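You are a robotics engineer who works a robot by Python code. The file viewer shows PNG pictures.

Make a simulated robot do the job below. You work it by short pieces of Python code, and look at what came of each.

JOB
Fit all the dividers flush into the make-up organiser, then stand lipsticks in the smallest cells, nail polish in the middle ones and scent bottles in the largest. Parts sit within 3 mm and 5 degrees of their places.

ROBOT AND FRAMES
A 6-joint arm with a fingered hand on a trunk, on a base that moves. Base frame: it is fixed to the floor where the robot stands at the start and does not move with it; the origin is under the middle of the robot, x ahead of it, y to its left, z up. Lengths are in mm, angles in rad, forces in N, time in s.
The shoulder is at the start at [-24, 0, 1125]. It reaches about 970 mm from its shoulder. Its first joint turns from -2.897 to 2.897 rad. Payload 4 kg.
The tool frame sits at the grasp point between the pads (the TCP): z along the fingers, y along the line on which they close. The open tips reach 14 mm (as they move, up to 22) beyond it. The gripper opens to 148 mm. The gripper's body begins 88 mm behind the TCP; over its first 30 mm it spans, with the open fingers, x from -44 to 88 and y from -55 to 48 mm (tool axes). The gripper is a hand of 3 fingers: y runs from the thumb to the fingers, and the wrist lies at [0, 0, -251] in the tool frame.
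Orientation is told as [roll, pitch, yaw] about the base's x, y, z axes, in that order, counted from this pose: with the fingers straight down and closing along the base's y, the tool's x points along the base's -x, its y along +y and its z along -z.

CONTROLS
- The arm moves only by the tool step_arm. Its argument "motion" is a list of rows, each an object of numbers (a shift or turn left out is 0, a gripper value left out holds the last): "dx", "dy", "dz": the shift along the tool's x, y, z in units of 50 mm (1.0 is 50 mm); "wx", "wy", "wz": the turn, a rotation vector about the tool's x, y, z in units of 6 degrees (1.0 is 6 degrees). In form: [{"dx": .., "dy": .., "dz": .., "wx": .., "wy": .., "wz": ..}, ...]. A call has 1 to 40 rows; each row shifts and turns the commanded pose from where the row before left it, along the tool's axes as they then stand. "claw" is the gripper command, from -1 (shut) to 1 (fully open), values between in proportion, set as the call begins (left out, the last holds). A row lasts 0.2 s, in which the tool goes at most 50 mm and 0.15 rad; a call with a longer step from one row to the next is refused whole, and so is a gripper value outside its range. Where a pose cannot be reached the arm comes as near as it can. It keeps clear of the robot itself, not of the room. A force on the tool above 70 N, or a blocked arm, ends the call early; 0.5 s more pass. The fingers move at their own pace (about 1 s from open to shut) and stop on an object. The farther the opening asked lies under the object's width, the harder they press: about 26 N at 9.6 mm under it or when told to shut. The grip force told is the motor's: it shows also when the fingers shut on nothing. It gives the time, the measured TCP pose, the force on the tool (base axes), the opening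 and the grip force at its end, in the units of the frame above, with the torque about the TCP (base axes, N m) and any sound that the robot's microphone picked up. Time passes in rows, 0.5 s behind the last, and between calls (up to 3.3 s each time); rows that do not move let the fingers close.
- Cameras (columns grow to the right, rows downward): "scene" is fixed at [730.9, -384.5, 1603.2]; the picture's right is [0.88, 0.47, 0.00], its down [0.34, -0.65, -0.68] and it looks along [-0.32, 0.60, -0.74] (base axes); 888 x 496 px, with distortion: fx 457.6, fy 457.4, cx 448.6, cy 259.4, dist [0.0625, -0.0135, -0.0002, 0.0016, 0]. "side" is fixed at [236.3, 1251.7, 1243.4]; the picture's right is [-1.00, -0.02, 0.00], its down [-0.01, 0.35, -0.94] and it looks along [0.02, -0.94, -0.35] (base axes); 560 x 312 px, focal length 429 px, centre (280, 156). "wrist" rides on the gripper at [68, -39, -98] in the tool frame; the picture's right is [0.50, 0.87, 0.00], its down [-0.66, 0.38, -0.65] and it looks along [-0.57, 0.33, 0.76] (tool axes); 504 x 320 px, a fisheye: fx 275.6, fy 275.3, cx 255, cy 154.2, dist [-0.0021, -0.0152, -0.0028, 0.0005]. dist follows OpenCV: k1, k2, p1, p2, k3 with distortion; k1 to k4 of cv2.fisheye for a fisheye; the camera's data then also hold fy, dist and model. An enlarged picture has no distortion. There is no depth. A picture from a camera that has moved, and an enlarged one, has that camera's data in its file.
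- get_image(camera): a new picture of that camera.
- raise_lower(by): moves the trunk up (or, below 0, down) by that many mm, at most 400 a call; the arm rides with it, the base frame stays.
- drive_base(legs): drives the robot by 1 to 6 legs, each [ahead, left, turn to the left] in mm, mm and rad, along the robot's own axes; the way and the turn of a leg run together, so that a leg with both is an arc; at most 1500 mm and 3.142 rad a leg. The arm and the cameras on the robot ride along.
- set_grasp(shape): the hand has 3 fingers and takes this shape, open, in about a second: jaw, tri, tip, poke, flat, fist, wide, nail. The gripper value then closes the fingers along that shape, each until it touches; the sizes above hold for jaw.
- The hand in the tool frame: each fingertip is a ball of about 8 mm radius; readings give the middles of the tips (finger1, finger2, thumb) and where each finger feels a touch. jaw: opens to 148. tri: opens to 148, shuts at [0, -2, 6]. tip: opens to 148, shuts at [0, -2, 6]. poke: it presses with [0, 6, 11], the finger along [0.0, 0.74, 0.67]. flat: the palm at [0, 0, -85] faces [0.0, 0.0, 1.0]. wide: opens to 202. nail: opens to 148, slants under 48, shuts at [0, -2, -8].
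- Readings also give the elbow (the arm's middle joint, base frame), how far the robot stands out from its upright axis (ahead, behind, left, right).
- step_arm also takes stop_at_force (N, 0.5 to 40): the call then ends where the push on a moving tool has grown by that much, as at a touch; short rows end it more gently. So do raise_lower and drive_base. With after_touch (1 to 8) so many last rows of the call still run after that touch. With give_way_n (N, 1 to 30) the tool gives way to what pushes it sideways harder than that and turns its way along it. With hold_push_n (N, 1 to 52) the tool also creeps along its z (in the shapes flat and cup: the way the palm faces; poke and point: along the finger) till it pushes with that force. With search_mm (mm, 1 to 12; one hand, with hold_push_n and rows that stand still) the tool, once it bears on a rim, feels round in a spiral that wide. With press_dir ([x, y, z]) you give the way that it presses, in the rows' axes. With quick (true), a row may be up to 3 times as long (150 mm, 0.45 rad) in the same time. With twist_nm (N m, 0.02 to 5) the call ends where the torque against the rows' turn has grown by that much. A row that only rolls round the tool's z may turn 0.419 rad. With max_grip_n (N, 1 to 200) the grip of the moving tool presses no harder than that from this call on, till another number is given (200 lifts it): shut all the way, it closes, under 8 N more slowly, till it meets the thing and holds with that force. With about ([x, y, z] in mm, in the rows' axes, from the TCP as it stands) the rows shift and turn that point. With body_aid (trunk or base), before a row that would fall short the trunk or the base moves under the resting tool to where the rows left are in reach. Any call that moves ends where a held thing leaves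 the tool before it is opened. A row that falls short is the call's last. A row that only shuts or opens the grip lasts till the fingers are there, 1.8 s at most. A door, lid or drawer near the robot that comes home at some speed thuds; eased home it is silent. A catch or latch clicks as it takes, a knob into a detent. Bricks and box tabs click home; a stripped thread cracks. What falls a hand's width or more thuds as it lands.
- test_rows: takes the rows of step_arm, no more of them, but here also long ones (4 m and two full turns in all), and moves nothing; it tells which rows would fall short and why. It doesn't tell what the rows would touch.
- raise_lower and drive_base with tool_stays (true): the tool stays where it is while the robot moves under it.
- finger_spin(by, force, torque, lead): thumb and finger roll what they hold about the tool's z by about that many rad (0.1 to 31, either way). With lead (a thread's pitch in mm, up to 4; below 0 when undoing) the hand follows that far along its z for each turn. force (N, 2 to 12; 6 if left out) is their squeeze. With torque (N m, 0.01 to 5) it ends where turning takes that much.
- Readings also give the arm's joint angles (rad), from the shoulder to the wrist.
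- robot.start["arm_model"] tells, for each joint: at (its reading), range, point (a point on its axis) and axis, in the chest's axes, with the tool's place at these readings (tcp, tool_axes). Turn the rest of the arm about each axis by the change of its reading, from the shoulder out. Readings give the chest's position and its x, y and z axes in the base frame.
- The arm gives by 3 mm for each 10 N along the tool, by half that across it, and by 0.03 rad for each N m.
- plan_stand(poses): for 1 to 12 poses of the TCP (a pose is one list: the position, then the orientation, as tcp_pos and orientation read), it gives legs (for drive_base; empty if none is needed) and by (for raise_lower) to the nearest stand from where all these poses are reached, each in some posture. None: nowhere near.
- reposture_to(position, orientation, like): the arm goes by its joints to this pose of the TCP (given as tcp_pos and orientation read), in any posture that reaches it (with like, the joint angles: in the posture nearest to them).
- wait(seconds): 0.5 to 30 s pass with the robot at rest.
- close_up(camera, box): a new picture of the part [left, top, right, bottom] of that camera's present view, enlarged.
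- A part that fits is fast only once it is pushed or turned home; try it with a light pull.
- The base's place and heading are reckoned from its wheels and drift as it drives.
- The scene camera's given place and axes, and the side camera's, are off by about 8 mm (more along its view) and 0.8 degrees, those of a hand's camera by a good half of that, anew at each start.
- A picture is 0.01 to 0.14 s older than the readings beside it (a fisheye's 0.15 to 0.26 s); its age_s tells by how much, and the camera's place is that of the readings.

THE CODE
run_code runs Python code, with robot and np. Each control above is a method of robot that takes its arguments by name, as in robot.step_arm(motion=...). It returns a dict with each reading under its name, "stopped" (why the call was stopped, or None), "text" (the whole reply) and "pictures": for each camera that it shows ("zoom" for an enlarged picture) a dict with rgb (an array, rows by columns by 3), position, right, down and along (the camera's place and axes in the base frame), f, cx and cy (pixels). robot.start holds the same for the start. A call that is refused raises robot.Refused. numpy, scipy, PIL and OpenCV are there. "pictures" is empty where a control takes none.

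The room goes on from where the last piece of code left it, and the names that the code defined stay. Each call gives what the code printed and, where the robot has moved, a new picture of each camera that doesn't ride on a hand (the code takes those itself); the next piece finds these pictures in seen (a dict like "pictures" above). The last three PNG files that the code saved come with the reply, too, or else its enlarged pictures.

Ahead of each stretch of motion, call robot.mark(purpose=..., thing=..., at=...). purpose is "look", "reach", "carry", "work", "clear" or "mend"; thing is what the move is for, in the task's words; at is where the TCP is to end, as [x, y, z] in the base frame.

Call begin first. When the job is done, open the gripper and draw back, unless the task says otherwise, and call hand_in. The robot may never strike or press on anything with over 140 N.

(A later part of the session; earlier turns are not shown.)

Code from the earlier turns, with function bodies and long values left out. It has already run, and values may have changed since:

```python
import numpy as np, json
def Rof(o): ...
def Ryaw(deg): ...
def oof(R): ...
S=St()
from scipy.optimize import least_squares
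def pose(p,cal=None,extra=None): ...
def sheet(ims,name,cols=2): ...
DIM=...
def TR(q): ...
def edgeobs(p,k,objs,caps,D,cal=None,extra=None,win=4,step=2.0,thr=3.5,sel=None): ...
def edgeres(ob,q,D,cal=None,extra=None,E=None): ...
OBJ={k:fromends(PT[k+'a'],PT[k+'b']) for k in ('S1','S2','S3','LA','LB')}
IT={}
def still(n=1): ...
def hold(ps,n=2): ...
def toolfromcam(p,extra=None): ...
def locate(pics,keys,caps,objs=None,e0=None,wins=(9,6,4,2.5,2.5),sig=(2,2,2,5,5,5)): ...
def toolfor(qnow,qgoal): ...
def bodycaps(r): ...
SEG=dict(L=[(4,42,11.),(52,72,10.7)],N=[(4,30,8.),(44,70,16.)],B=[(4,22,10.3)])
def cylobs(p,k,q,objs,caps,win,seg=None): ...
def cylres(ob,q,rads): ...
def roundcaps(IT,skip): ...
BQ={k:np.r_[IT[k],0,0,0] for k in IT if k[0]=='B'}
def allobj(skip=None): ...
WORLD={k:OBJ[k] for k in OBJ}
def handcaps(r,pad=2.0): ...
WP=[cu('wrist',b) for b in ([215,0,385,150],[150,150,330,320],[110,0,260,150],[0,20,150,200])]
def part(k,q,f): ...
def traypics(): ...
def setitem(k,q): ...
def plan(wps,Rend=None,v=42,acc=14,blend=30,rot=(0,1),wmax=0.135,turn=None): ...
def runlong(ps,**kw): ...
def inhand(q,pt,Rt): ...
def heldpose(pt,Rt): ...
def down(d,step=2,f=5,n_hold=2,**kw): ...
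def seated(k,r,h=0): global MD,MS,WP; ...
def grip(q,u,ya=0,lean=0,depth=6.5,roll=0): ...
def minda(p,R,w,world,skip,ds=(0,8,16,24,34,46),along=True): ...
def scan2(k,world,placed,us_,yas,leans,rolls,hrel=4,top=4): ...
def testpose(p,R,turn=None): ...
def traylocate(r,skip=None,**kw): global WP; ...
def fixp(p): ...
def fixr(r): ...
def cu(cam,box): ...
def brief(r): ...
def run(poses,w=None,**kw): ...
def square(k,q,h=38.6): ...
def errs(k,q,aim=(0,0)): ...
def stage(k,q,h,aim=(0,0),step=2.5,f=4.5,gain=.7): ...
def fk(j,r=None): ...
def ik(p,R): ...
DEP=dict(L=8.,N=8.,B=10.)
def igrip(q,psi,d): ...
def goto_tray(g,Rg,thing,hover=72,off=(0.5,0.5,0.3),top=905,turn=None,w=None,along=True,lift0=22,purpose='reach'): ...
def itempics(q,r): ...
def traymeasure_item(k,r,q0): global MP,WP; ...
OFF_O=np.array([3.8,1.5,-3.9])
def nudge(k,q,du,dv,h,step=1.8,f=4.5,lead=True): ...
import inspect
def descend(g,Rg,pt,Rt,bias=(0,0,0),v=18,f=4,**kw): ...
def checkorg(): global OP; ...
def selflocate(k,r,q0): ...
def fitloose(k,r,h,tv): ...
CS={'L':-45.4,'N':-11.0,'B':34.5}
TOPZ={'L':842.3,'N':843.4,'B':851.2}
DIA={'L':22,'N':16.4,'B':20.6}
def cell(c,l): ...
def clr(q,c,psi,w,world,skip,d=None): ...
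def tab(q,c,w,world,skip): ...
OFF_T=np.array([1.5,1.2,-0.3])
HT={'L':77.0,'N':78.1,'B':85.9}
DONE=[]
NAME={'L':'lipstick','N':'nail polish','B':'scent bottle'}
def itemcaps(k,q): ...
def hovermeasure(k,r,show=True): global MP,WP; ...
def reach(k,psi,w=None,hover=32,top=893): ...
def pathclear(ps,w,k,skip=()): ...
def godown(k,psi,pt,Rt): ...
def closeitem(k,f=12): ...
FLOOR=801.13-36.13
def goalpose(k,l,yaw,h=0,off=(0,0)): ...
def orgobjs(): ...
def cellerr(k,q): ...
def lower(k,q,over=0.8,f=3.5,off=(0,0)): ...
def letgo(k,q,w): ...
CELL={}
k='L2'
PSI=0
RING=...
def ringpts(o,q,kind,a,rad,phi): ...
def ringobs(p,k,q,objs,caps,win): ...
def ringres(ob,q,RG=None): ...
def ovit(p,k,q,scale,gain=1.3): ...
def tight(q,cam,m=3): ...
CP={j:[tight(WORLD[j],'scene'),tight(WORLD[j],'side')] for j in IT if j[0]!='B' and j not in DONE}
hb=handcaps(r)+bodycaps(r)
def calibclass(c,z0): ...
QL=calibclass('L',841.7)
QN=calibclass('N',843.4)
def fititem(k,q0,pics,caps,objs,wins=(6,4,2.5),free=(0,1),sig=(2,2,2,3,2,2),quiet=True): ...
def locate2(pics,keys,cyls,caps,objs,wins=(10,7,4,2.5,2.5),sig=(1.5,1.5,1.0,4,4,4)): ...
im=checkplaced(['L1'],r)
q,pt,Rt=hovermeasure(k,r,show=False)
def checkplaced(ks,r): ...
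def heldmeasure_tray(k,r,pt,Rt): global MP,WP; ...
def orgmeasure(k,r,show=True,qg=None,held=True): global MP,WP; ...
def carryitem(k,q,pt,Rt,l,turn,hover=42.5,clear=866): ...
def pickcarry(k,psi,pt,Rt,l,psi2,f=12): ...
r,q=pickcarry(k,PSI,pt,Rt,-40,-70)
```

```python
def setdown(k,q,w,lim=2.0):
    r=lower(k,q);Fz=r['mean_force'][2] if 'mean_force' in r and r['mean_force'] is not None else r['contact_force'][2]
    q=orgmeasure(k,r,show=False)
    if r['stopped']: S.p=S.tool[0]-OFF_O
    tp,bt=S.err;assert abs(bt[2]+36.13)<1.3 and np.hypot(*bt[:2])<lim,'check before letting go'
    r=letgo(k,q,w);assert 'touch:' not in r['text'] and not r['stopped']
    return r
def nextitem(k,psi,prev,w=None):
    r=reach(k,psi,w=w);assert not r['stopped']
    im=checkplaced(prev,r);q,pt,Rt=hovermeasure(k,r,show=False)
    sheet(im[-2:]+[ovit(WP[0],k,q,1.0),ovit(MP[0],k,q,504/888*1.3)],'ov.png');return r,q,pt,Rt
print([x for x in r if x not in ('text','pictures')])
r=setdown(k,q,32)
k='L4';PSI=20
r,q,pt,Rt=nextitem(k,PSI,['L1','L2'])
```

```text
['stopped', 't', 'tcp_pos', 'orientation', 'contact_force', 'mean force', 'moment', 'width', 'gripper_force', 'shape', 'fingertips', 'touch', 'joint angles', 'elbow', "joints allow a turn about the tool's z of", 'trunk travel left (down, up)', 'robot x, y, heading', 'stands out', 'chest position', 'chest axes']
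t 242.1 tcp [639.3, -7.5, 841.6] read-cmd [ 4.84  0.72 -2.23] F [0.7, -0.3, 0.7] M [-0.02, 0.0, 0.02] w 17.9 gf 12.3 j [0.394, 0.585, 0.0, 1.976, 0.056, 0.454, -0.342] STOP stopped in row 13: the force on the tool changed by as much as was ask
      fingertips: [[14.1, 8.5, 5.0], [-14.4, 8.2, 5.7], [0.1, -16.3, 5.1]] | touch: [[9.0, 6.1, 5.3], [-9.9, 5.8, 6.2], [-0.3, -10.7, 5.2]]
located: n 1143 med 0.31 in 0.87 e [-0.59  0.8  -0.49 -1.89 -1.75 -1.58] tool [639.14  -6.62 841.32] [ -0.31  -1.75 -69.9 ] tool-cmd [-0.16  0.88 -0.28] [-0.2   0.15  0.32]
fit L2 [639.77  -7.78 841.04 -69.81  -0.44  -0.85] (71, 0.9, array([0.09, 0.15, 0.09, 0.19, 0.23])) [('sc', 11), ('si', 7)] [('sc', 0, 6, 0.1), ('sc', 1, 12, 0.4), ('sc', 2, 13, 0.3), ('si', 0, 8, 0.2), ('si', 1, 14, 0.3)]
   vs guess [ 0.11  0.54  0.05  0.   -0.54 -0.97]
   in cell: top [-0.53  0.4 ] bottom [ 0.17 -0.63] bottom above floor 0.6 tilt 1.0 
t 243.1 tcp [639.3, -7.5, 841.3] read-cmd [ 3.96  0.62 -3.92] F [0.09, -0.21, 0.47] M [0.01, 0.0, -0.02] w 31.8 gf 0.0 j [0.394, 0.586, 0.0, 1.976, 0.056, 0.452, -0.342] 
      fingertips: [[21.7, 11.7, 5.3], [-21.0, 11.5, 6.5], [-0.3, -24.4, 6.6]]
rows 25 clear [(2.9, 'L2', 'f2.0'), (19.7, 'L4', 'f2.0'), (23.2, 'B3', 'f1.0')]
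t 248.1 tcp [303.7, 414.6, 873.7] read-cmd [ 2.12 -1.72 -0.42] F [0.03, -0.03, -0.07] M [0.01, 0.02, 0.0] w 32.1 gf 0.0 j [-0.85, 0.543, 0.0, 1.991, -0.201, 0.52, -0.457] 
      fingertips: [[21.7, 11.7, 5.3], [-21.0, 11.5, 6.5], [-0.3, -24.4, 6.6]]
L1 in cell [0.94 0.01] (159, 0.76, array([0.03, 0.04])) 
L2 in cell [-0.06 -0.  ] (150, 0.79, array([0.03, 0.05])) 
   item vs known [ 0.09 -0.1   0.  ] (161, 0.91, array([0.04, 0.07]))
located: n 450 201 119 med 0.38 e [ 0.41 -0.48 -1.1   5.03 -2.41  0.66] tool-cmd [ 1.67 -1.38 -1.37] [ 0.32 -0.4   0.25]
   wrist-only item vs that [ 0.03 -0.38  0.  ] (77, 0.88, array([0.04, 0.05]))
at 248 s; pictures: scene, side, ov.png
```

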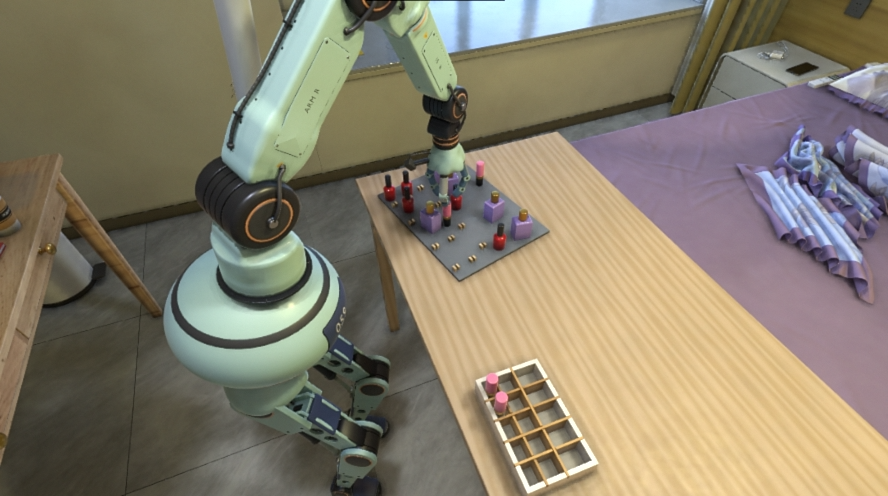

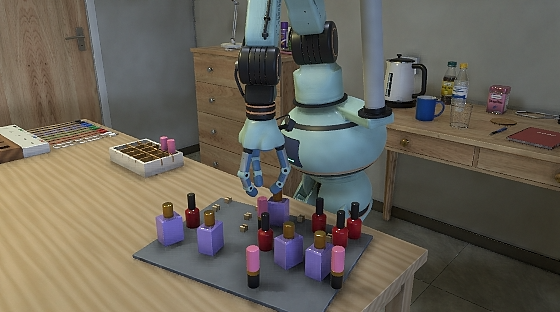

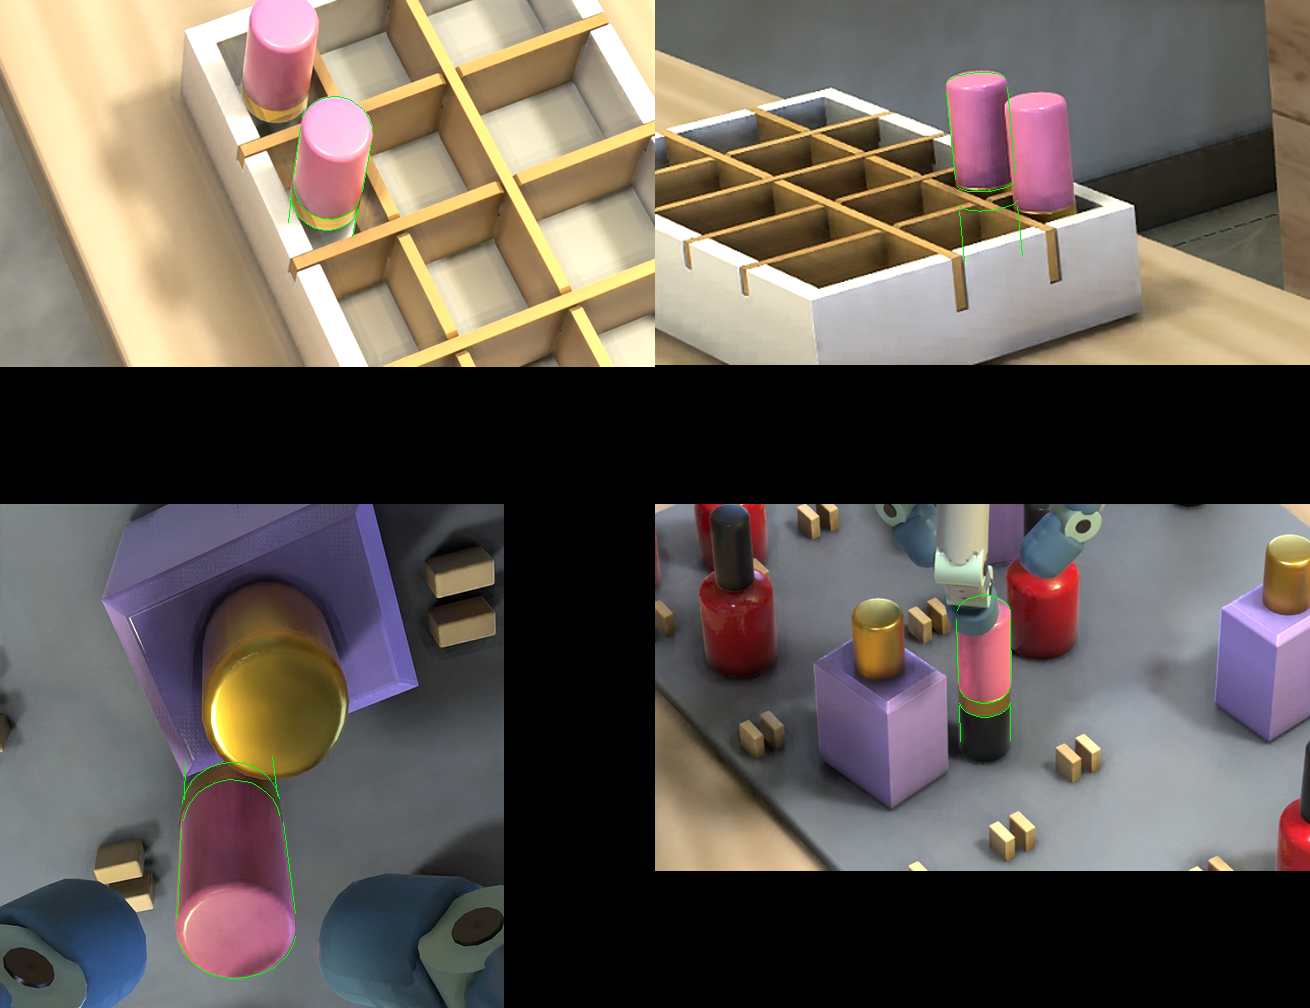

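```python
_carry=carryitem
def carryitem2(k,q,pt,Rt,l,turn,**kw):
    S.p=pt-np.array([0.6,0.5,-0.65]);q=q.copy();d=q[4:]*.5
    q[4:]-=d;q[:2]=q[:2]*.6+pt[:2]*.4
    return _carry(k,q,pt,Rt,l,turn,**kw)
carryitem=carryitem2
r,q=pickcarry(k,PSI,pt,Rt,0,-70)
```

```text
t 249.4 tcp [304.1, 417.5, 842.4] read-cmd [ 2.6  -1.3  -0.79] F [-0.19, -0.26, -0.03] M [0.03, -0.01, 0.01] w 32.1 gf 0.0 j [-0.841, 0.62, 0.0, 1.974, -0.204, 0.469, -0.457] 
      fingertips: [[21.7, 11.7, 5.3], [-21.0, 11.5, 6.5], [-0.3, -24.4, 6.6]]
   item vs known [ 0.06 -0.    0.  ] (135, 0.9, array([0.04, 0.08]))
located: n 380 162 61 med 0.36 e [ 0.52 -1.02 -0.89  3.62  4.1   1.44] tool-cmd [ 1.95 -1.23 -2.04] [0.4  0.17 0.44]
   wrist-only item vs that [ 0.14 -0.25  0.  ] (40, 0.8, array([0.07, 0.09]))
tool - goal [ 0.21  0.16 -0.67]
t 250.9 tcp [304.1, 417.5, 842.2] read-cmd [ 2.6  -1.3  -0.99] F [-0.12, 0.21, 0.38] M [-0.01, 0.0, 0.0] w 18.7 gf 12.5 j [-0.841, 0.62, 0.0, 1.972, -0.204, 0.469, -0.456] 
      fingertips: [[14.7, 7.6, 5.8], [-13.0, 7.0, 5.1], [-0.2, -16.1, 4.8]] | touch: [[10.0, 5.2, 6.5], [-9.2, 5.1, 5.2], [-0.4, -11.1, 4.7]]
   held vs standing [-0.15  0.59  1.32  0.   -0.54 -0.6 ] (129, 0.81)
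rows 29 psi [  0.19   0.39 -70.12] clear [(11.7, 'B3', 'held'), (17.0, 'L2', 'held'), (24.6, 'L1', 'held')]
t 256.8 tcp [669.3, -34.7, 883.3] read-cmd [ 3.41  1.86 -2.61] F [0.23, 0.09, 0.1] M [-0.01, -0.03, 0.02] w 18.8 gf 12.2 j [0.475, 0.552, 0.0, 1.861, 0.122, 0.616, -0.476] 
      fingertips: [[14.1, 8.0, 4.6], [-13.9, 6.9, 4.7], [-0.2, -16.1, 4.8]] | touch: [[10.1, 4.8, 4.9], [-9.5, 4.3, 4.8], [-0.3, -11.2, 5.3]]
located: n 1317 med 0.32 in 0.88 e [-1.01  0.69 -0.61 -3.46 -0.77 -1.21] tool [669.59 -33.09 882.91] [ -0.18   0.31 -69.71] tool-cmd [ 3.7   3.47 -3.  ] [-0.38 -0.07  0.41]
fit L4 [669.66 -33.64 883.61 -90.03  -0.23   0.69] (163, 0.88, array([0.13, 0.19, 0.07, 0.16, 0.24])) [('wr', 24), ('sc', 10), ('si', 30)] [('wr', 1, 17, 0.2), ('wr', 2, 17, 0.2), ('sc', 1, 11, 0.5), ('sc', 2, 12, 1.1), ('si', 0, 8, 0.3), ('si', 1, 17, 0.3), ('si', 2, 17, 0.1)]
   vs guess [-0.2  -0.76 -0.28  0.    0.42  1.18]
   in cell: top [-1.01  0.72] bottom [-1.84  1.21] bottom above floor 43.1 tilt 0.7
at 257 s; pictures: scene, side, ov.png
```

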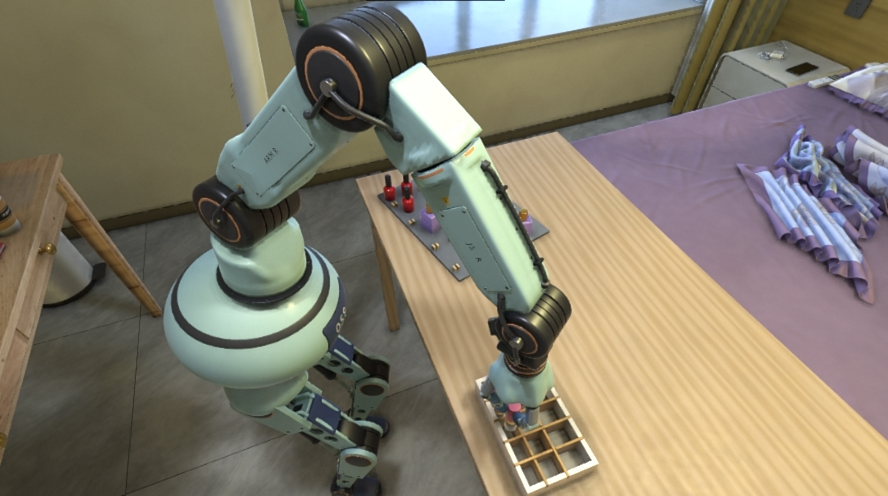

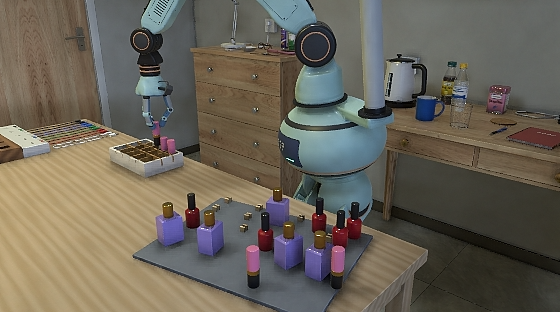

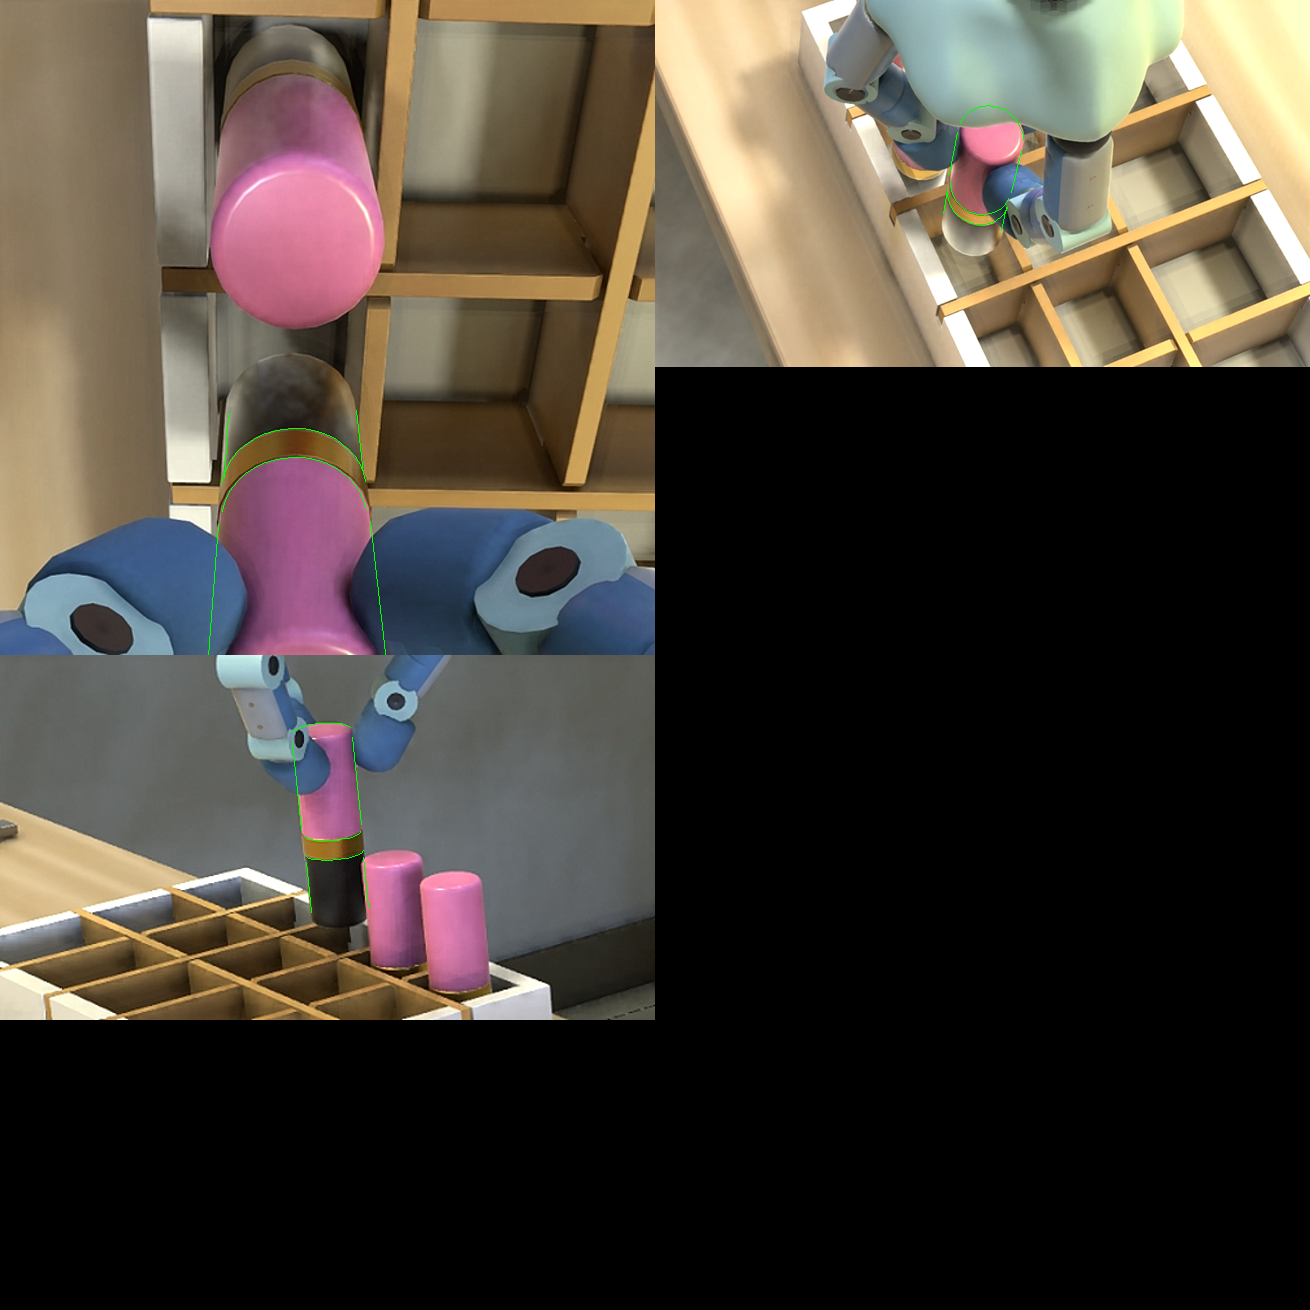

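```python
def carryitem2(k,q,pt,Rt,l,turn,**kw):
    S.p=(S.p+pt-np.array([0.9,0.5,-0.65]))/2;q=q.copy();d=q[4:]*.5
    q[4:]-=d;q[:2]=q[:2]*.6+pt[:2]*.4
    return _carry(k,q,pt,Rt,l,turn,**kw)
carryitem=carryitem2
_lower=lower
lower=lambda k,q:_lower(k,q,over=0.3)
r=setdown(k,q,32)
k='L3';PSI=9
r,q,pt,Rt=nextitem(k,PSI,['L2','L4'])
```

```text
t 260.0 tcp [669.6, -36.0, 840.3] read-cmd [ 3.44  1.75 -2.22] F [0.0, -0.9, 0.4] M [-0.01, 0.01, 0.02] w 19.0 gf 12.2 j [0.468, 0.639, 0.0, 1.861, 0.124, 0.525, -0.478] STOP stopped in row 13: the force on the tool changed by as much as was ask
      fingertips: [[14.1, 8.0, 4.6], [-13.9, 6.9, 4.7], [-0.2, -16.1, 4.8]] | touch: [[10.0, 4.9, 4.7], [-8.7, 5.7, 5.5], [0.2, -10.3, 5.1]]
located: n 1070 med 0.38 in 0.83 e [-0.53  1.85 -0.86 -2.58 -0.34 -0.55] tool [669.48 -34.24 840.28] [ -0.09  -0.17 -69.71] tool-cmd [-0.12  1.76 -0.02] [-0.27  0.17  0.41]
fit L4 [669.49 -34.99 840.93 -90.02  -0.48   0.35] (63, 0.92, array([0.19, 0.36, 0.1 , 0.29, 0.53])) [('wr', 4), ('sc', 6), ('si', 7)] [('wr', 1, 3, 0.4), ('sc', 1, 11, 0.1), ('sc', 2, 9, 0.4), ('si', 0, 9, 0.3), ('si', 1, 14, 0.3)]
   vs guess [-0.05 -0.21 -0.06  0.   -0.5   0.08]
   in cell: top [-0.24 -0.4 ] bottom [-1.02 -0.47] bottom above floor 0.4 tilt 0.6 
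t 261.0 tcp [669.5, -36.0, 840.1] read-cmd [ 3.82 -0.26 -4.08] F [0.11, -0.04, 0.62] M [0.02, 0.0, -0.01] w 33.5 gf 0.1 j [0.468, 0.639, 0.0, 1.861, 0.124, 0.524, -0.476] 
      fingertips: [[21.1, 11.0, 6.3], [-20.8, 11.9, 5.7], [-0.1, -24.4, 5.0]]
rows 30 clear [(4.7, 'L4', 'th.0'), (20.1, 'L3', 'f1.0'), (27.1, 'B2', 'f2.0')]
t 267.1 tcp [303.0, 612.0, 873.7] read-cmd [-1.24 -1.57 -0.42] F [-0.03, 0.22, -0.19] M [-0.02, -0.03, 0.0] w 33.5 gf 0.0 j [-0.932, 0.948, 0.0, 1.136, -0.126, 0.976, -0.286] 
      fingertips: [[21.0, 12.1, 5.6], [-20.8, 11.9, 5.7], [-0.1, -24.4, 5.0]]
L2 in cell [-0.06 -0.  ] (148, 0.76, array([0.03, 0.05])) 
L4 in cell [-0.14 -0.13] (149, 0.77, array([0.02, 0.05])) 
   item vs known [0.02 0.06 0.  ] (205, 0.86, array([0.03, 0.08]))
located: n 276 139 108 med 0.32 e [ 0.27 -0.33 -1.18 -0.8   0.06  0.65] tool-cmd [-0.67 -0.53 -0.11] [ 0.16 -0.07  0.26]
   wrist-only item vs that [0.04 0.01 0.  ] (104, 0.72, array([0.04, 0.04]))
at 267 s; pictures: scene, side, ov.png
```

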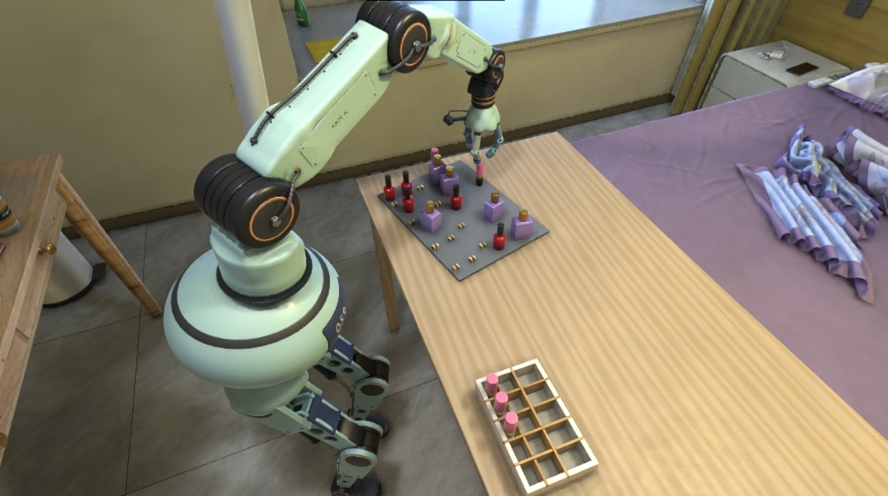

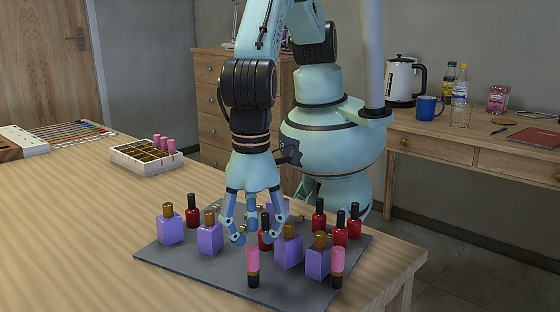

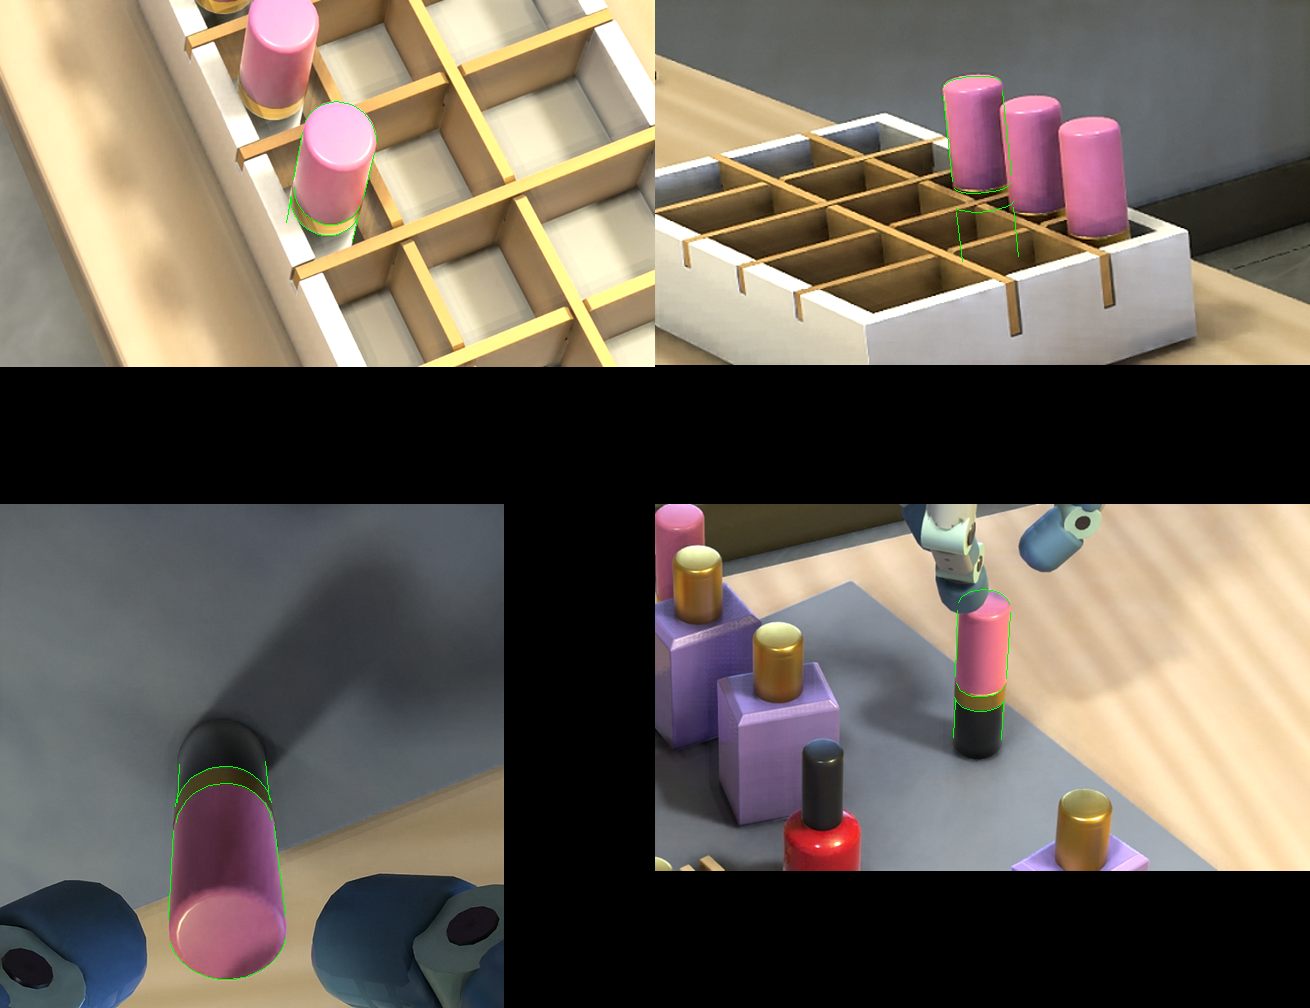

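```python
r,q=pickcarry(k,PSI,pt,Rt,40,-70)
```

```text
t 268.6 tcp [306.8, 613.9, 843.0] read-cmd [ 0.38 -1.47  1.07] F [-0.22, 0.17, -0.17] M [-0.01, 0.0, 0.03] w 33.5 gf 0.0 j [-0.923, 1.005, 0.0, 1.117, -0.127, 0.937, -0.29] 
      fingertips: [[21.0, 12.1, 5.6], [-20.8, 11.9, 5.7], [-0.1, -24.4, 5.0]]
   item vs known [-0.05  0.09  0.  ] (177, 0.92, array([0.04, 0.08]))
located: n 232 120 75 med 0.43 e [ 1.3   0.48 -1.15 -1.33 -0.34 -0.9 ] tool-cmd [-0.75 -0.66 -0.16] [ 0.19 -0.01  0.4 ]
   wrist-only item vs that [0.03 0.05 0.  ] (75, 0.71, array([0.05, 0.04]))
tool - goal [-0.04 -0.21 -0.04]
t 270.1 tcp [306.8, 613.9, 843.0] read-cmd [ 0.38 -1.47  1.07] F [-0.13, 0.2, 0.21] M [0.01, -0.02, 0.01] w 20.5 gf 11.8 j [-0.923, 1.005, 0.0, 1.117, -0.127, 0.937, -0.29] 
      fingertips: [[14.2, 6.8, 5.4], [-14.5, 7.7, 5.0], [0.2, -15.9, 4.5]] | touch: [[9.0, 5.2, 4.8], [-10.6, 5.2, 5.1], [-0.6, -11.2, 5.3]]
   held vs standing [ 0.42 -0.35  0.99  0.   -0.47  0.29] (207, 0.83)
rows 35 psi [  0.13  -0.14 -70.13] clear [(17.0, 'L4', 'held'), (20.6, 'B2', 'held'), (27.3, 'L2', 'held')]
t 277.2 tcp [698.9, -60.8, 882.4] read-cmd [ 2.69  1.68 -4.47] F [0.0, 0.14, -0.17] M [0.0, 0.0, -0.01] w 21.0 gf 12.5 j [0.522, 0.613, 0.0, 1.738, 0.11, 0.677, -0.51] 
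      fingertips: [[14.2, 6.8, 5.4], [-14.5, 7.7, 5.0], [-0.5, -16.4, 4.6]] | touch: [[9.3, 5.1, 5.0], [-9.8, 6.2, 5.1], [-1.2, -10.9, 5.5]]
located: n 1199 med 0.33 in 0.86 e [-0.95  1.13 -0.54 -3.72 -0.68 -1.37] tool [700.26 -60.22 882.56] [ -0.26  -0.15 -69.78] tool-cmd [ 4.05  2.26 -4.31] [-0.39 -0.    0.35]
fit L3 [701.   -61.63 881.95 -79.06  -1.53   1.04] (155, 0.92, array([0.14, 0.18, 0.07, 0.15, 0.24])) [('wr', 18), ('sc', 6), ('si', 30)] [('wr', 1, 17, 0.3), ('wr', 2, 17, 0.3), ('sc', 1, 12, 0.8), ('sc', 2, 14, 0.5), ('si', 0, 7, 0.2), ('si', 1, 17, 0.3), ('si', 2, 17, 0.1)]
   vs guess [ 0.77 -1.12 -0.64  0.   -0.96  1.12]
   in cell: top [1.01 0.4 ] bottom [-1.31 -0.35] bottom above floor 41.5 tilt 1.8
at 277 s; pictures: scene, side, ov.png
```

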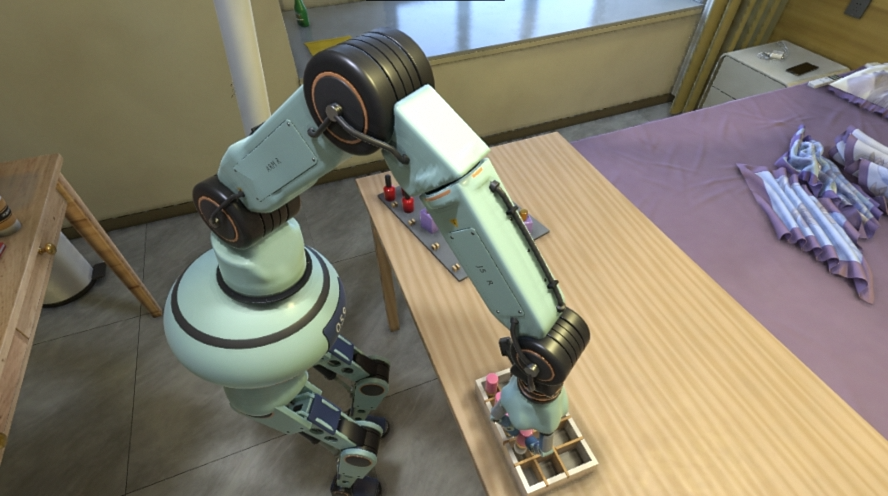

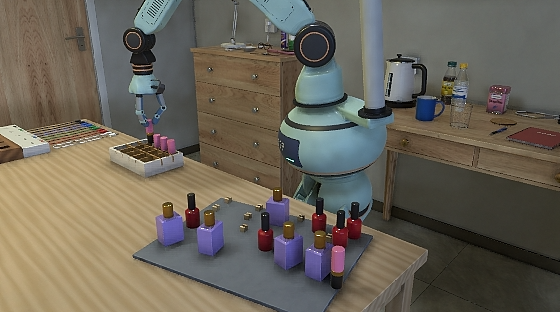

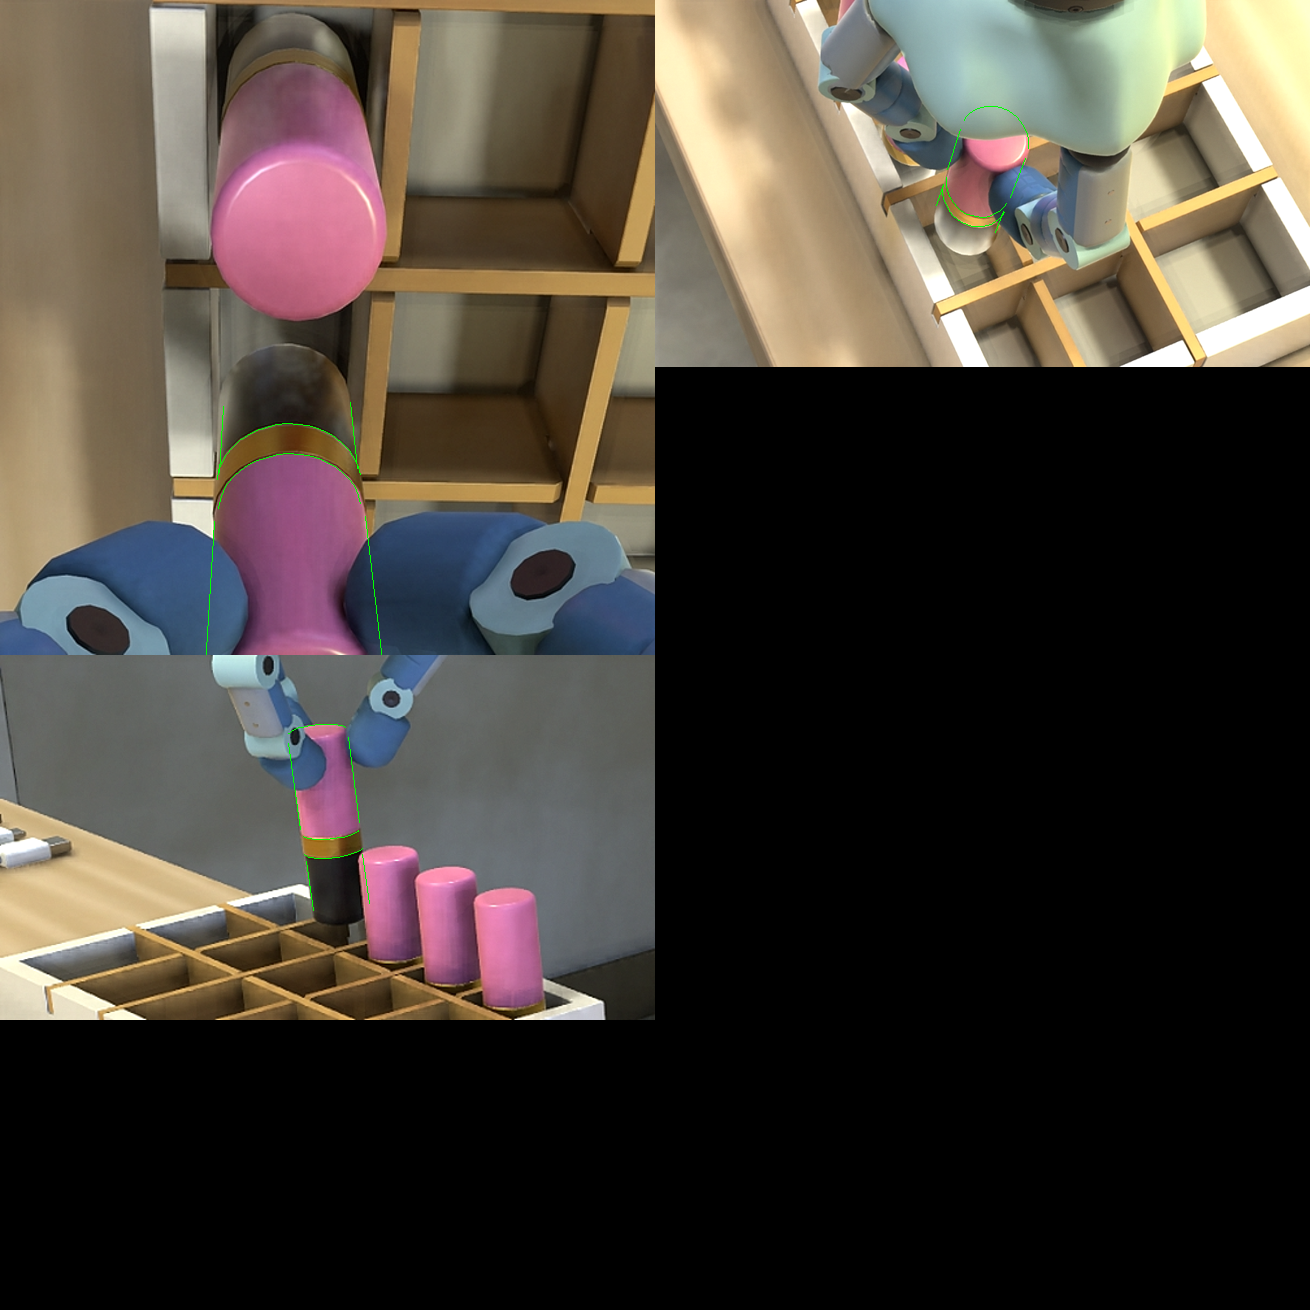

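```python
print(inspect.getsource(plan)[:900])
SH=np.array([177.,-28.])
def via(a,b,rmin=470):
    a2,b2=np.array(a[:2])-SH,np.array(b[:2])-SH;d=b2-a2;t=np.clip(-(a2@d)/(d@d),0,1);m=a2+d*t
    rm=min(rmin,np.linalg.norm(a2)-10,np.linalg.norm(b2)-10)
    if np.linalg.norm(m)>=rm-15: return None
    m=(a2+b2)/2;m=m/np.linalg.norm(m)*(2*rm-np.linalg.norm(m)-(rm-np.linalg.norm(m))*.3)
    return np.r_[SH+m,(a[2]+b[2])/2]
def route(a,b,end,bl):
    v=via(a,b);return ([a,b,end],bl) if v is None else ([a,v,b,end],(bl[0],260,bl[1]))
def reach(k,psi,w=None,hover=32,top=893):
    g,Rg=igrip(WORLD[k],psi,DEP[k[0]]);hv=g-OFF_T+[0,0,hover];z0=S.p[2]
    W,bl=route([S.p[0],S.p[1],top],[hv[0],hv[1],max(top,hv[2]+22)],hv,(top-z0-28,20))
    ps=hold(plan(W,Rg,rot=(30,25),blend=bl,wmax=.145,acc=11),3)
    cl=pathclear(ps,w or S.r['width'],None);print('rows',len(ps),'clear',cl,'min radius',min(np.linalg.norm(p[:2]-SH) for p,_ in ps).round());assert cl[0][0]>0.5
    robot.mark(purpose='reach',thing=NAME[k[0]],at=g.tolist())
    return runlong(ps,**({} if w is None else dict(w=w)))
def _carry(k,q,pt,Rt,l,turn,hover=42.5,clear=866):
    inhand(q,pt,Rt);qc=q.copy();qc[:3]+=S.p-pt;S.goal=(l,q[3]+turn)
    pg,Rg=toolfor(qc,goalpose(k,l,q[3]+turn,hover));pg=pg-OFF_O;lift=clear+4-(q[2]-HT[k[0]]);top=S.p[2]+lift
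    W,bl=route([S.p[0],S.p[1],top],[pg[0],pg[1],top],pg,(26,30))
    ps=hold(plan(W,Rg,rot=(lift-15,top-pg[2]-10),blend=bl,acc=9,turn=turn,wmax=.145),3)
    cl=pathclear(ps,S.r['width'],k);print('rows',len(ps),'psi',np.degrees(oof(Rg)),'clear',cl);assert not cl or cl[0][0]>2 or cl[0][2]=='held'
    robot.mark(purpose='carry',thing=NAME[k[0]],at=(pg+OFF_O-[0,0,hover]).tolist())
    r=runlong(ps)
    IT.pop(k);WORLD.pop(k);BQ.pop(k,None)
    return r
a=np.array([697,-62,893.]);b=np.array([158,611,896.]);W,bl=route(a,b,b-[0,0,22],(20,20));print(W,bl)
sp=S.p.copy();S.p=a-[0,0,50];pp=plan(W,Ryaw(-10),rot=(30,25),blend=bl,wmax=.145,acc=11);S.p=sp
print(np.round([np.linalg.norm(p[:2]-SH) for p,_ in pp]));print(np.round([p[2] for p,_ in pp]))
```

```text
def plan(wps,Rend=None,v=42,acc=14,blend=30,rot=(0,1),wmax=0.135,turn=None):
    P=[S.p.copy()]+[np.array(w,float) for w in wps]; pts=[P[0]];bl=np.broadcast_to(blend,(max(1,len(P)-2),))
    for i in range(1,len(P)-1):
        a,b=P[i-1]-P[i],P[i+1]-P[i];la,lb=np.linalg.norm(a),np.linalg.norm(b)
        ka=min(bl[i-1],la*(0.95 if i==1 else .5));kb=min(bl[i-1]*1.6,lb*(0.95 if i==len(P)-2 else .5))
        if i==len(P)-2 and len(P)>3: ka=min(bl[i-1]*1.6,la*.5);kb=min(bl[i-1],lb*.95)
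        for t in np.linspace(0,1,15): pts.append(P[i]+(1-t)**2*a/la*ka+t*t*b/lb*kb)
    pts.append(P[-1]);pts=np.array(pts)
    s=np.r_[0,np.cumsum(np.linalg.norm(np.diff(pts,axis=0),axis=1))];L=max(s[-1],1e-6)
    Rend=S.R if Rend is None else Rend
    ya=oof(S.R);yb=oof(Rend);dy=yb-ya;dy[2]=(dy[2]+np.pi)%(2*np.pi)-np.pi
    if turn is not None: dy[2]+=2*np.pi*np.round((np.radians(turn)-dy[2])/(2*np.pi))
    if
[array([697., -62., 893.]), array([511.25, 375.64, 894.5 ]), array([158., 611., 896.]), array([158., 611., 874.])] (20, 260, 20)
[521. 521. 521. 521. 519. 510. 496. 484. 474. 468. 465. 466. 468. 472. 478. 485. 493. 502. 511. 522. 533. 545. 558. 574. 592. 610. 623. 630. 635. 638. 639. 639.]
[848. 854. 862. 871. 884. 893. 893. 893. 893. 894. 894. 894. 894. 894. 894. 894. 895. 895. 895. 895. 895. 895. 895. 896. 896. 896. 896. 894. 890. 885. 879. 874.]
at 277 s; pictures: none, as the robot has not moved
```

```python
r=setdown(k,q,32)
k='L5';PSI=-10
r,q,pt,Rt=nextitem(k,PSI,['L4','L3'])
```

```text
t 280.2 tcp [700.3, -60.8, 842.9] read-cmd [ 5.26  1.26 -2.08] F [0.19, 0.45, 0.36] M [0.0, -0.02, 0.01] w 21.0 gf 11.5 j [0.511, 0.679, 0.0, 1.766, 0.113, 0.552, -0.508] 
      fingertips: [[13.8, 8.6, 4.7], [-14.5, 7.7, 5.0], [-0.5, -16.4, 4.6]] | touch: [[9.2, 6.3, 5.7], [-9.4, 5.9, 5.7], [-1.1, -11.3, 4.9]]
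located: n 973 med 0.41 in 0.84 e [-0.67 -0.16 -0.62 -2.47 -2.16 -0.86] tool [700.45 -59.33 841.51] [  1.3  -1.2 -69.8] tool-cmd [ 5.41  2.72 -3.48] [-0.17  0.21  0.36]
fit L3 [701.66 -60.97 841.04 -79.04  -0.39   0.61] (68, 0.78, array([0.27, 0.54, 0.14, 0.27, 0.78])) [('wr', 4), ('sc', 8), ('si', 8)] [('sc', 1, 12, 0.8), ('sc', 2, 14, 0.4), ('si', 0, 6, 0.3), ('si', 1, 16, 0.4)]
   vs guess [ 0.45 -0.22  0.11  0.   -0.58  0.36]
   in cell: top [1.07 1.33] bottom [0.11 1.42] bottom above floor 0.5 tilt 0.7 
t 281.4 tcp [700.2, -60.9, 842.7] read-cmd [ 5.16  1.16 -2.28] F [-0.16, -0.07, 0.24] M [0.0, 0.0, -0.02] w 31.6 gf 0.2 j [0.511, 0.679, 0.0, 1.766, 0.115, 0.552, -0.508] 
      fingertips: [[20.0, 10.8, 5.7], [-20.3, 10.9, 6.7], [-0.3, -22.6, 5.7]]
rows 35 clear [(3.3, 'L3', 'f2.0'), (19.6, 'L5', 'th.0'), (21.3, 'B5', 'th.0')] min radius 464.0
t 288.5 tcp [159.7, 610.1, 876.2] read-cmd [ 1.74 -0.97  2.08] F [-0.16, -0.25, -0.12] M [-0.04, 0.01, 0.0] w 31.9 gf 0.1 j [-1.155, 0.932, 0.0, 1.218, -0.148, 0.941, 0.29] 
      fingertips: [[20.4, 10.4, 4.2], [-20.8, 12.4, 6.2], [-0.3, -22.6, 5.7]]
L4 in cell [-0.15 -0.1 ] (150, 0.77, array([0.02, 0.05])) 
L3 in cell [0.78 1.97] (157, 0.75, array([0.02, 0.05])) 
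   item vs known [ 0.08 -0.1   0.  ] (144, 0.85, array([0.04, 0.07]))
located: n 430 231 146 med 0.27 e [-1.21  0.3  -1.36  0.65 -3.69  0.89] tool-cmd [ 1.38 -0.8   1.26] [ 0.01 -0.17  0.15]
   wrist-only item vs that [-0.02  0.38  0.  ] (105, 0.65, array([0.05, 0.04]))
at 289 s; pictures: scene, side, ov.png
```

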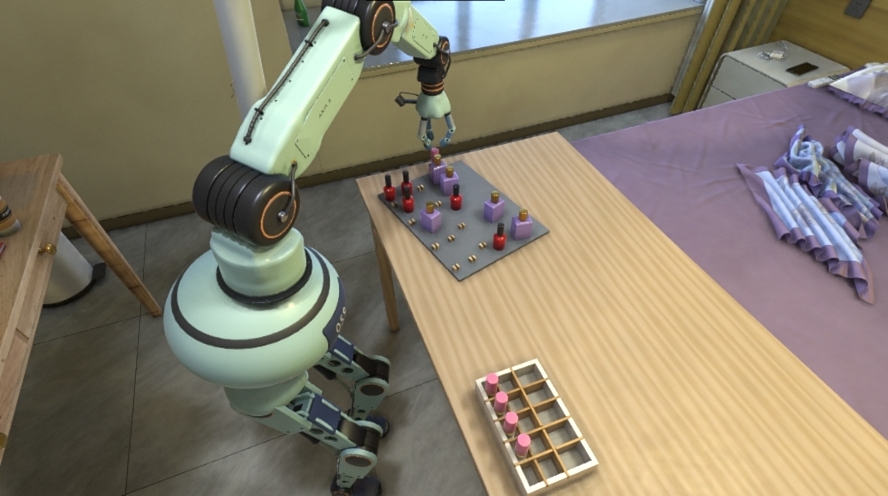

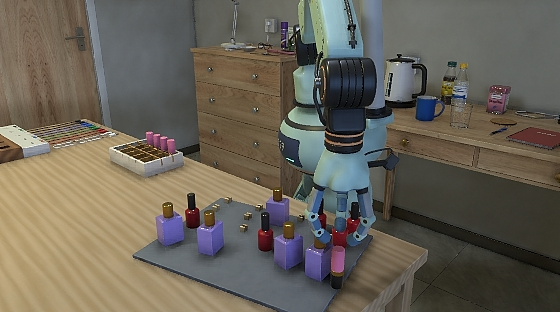

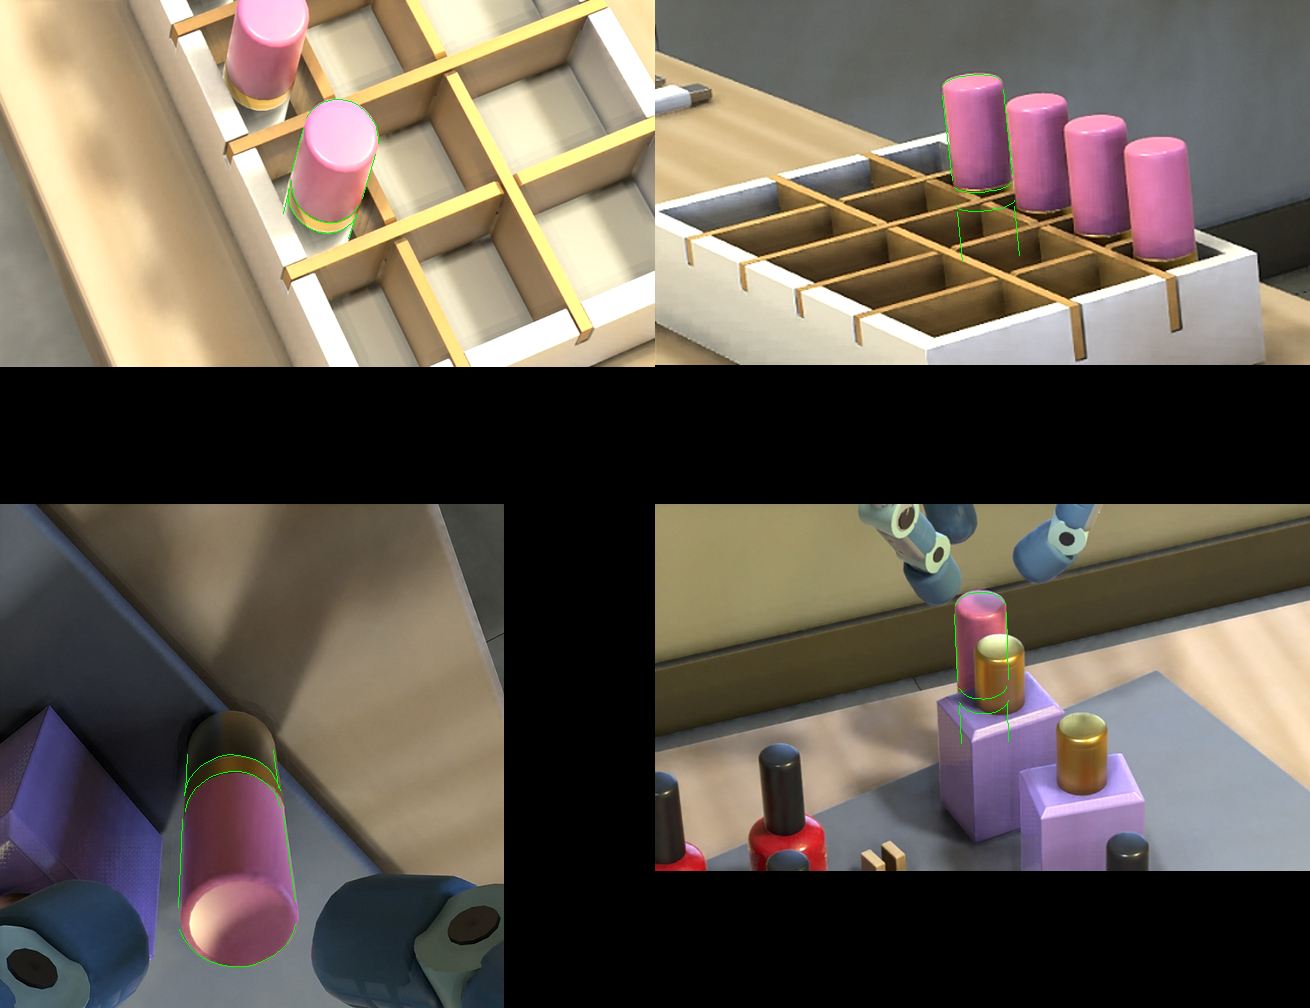

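```python
r,q=pickcarry(k,PSI,pt,Rt,80,-70)
```

```text
t 290.0 tcp [160.8, 610.7, 843.2] read-cmd [ 2.64 -2.27  2.64] F [0.04, 0.07, 0.2] M [0.01, 0.02, 0.01] w 31.9 gf 0.1 j [-1.15, 0.991, 0.0, 1.201, -0.154, 0.897, 0.291] 
      fingertips: [[20.4, 10.4, 4.2], [-20.8, 12.4, 6.2], [-0.3, -22.6, 5.7]]
   item vs known [0.04 0.1  0.  ] (123, 0.77, array([0.05, 0.1 ]))
located: n 300 187 105 med 0.29 e [-0.83 -1.6  -0.22  2.53 -3.35 -0.24] tool-cmd [ 1.   -0.63  2.13] [ 0.08 -0.19  0.26]
   wrist-only item vs that [0.11 0.5  0.  ] (73, 0.64, array([0.05, 0.03]))
tool - goal [-0.42  0.07  0.87]
t 291.2 tcp [160.7, 610.8, 843.0] read-cmd [ 2.54 -2.17  2.44] F [-0.13, -0.17, -0.04] M [0.03, -0.03, -0.01] w 17.7 gf 12.2 j [-1.15, 0.991, 0.0, 1.201, -0.154, 0.897, 0.291] 
      fingertips: [[13.8, 7.8, 4.9], [-14.3, 8.0, 6.6], [0.6, -14.8, 6.3]] | touch: [[9.9, 6.3, 5.3], [-9.0, 6.2, 6.4], [0.0, -10.5, 5.7]]
   held vs standing [-0.73  0.88  0.43  0.   -0.19 -0.32] (140, 0.75)
rows 39 psi [  0.06   0.26 -70.07] clear [(15.2, 'B5', 'th.0'), (15.8, 'B4', 'held'), (16.0, 'L3', 'held')]
t 299.1 tcp [730.0, -88.3, 884.2] read-cmd [ 4.11  1.29 -4.14] F [0.11, 0.1, -0.13] M [-0.02, -0.02, -0.01] w 17.7 gf 11.7 j [0.569, 0.681, 0.0, 1.602, 0.117, 0.752, -0.56] 
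      fingertips: [[13.8, 7.8, 4.9], [-14.3, 8.0, 6.6], [0.4, -13.7, 5.0]] | touch: [[9.6, 6.4, 5.0], [-9.5, 6.0, 5.9], [-0.3, -9.1, 4.8]]
located: n 1170 med 0.38 in 0.81 e [ 0.36  1.17  0.89 -2.17 -0.31  0.43] tool [730.69 -87.07 882.68] [ -0.18   0.33 -69.5 ] tool-cmd [ 4.79  2.52 -5.66] [-0.24  0.07  0.57]
fit L5 [732.55 -86.75 881.77 -59.68  -1.05   1.12] (159, 0.84, array([0.16, 0.2 , 0.08, 0.13, 0.28])) [('wr', 25), ('sc', 7), ('si', 32)] [('wr', 1, 17, 0.6), ('wr', 2, 17, 0.5), ('sc', 1, 11, 1.0), ('sc', 2, 14, 0.7), ('si', 0, 4, 0.1), ('si', 1, 17, 0.3), ('si', 2, 15, 0.1)]
   vs guess [ 1.55 -0.1   0.53  0.   -0.77  0.82]
   in cell: top [1.29 2.36] bottom [-0.55  1.52] bottom above floor 41.3 tilt 1.5
at 299 s; pictures: scene, side, ov.png
```

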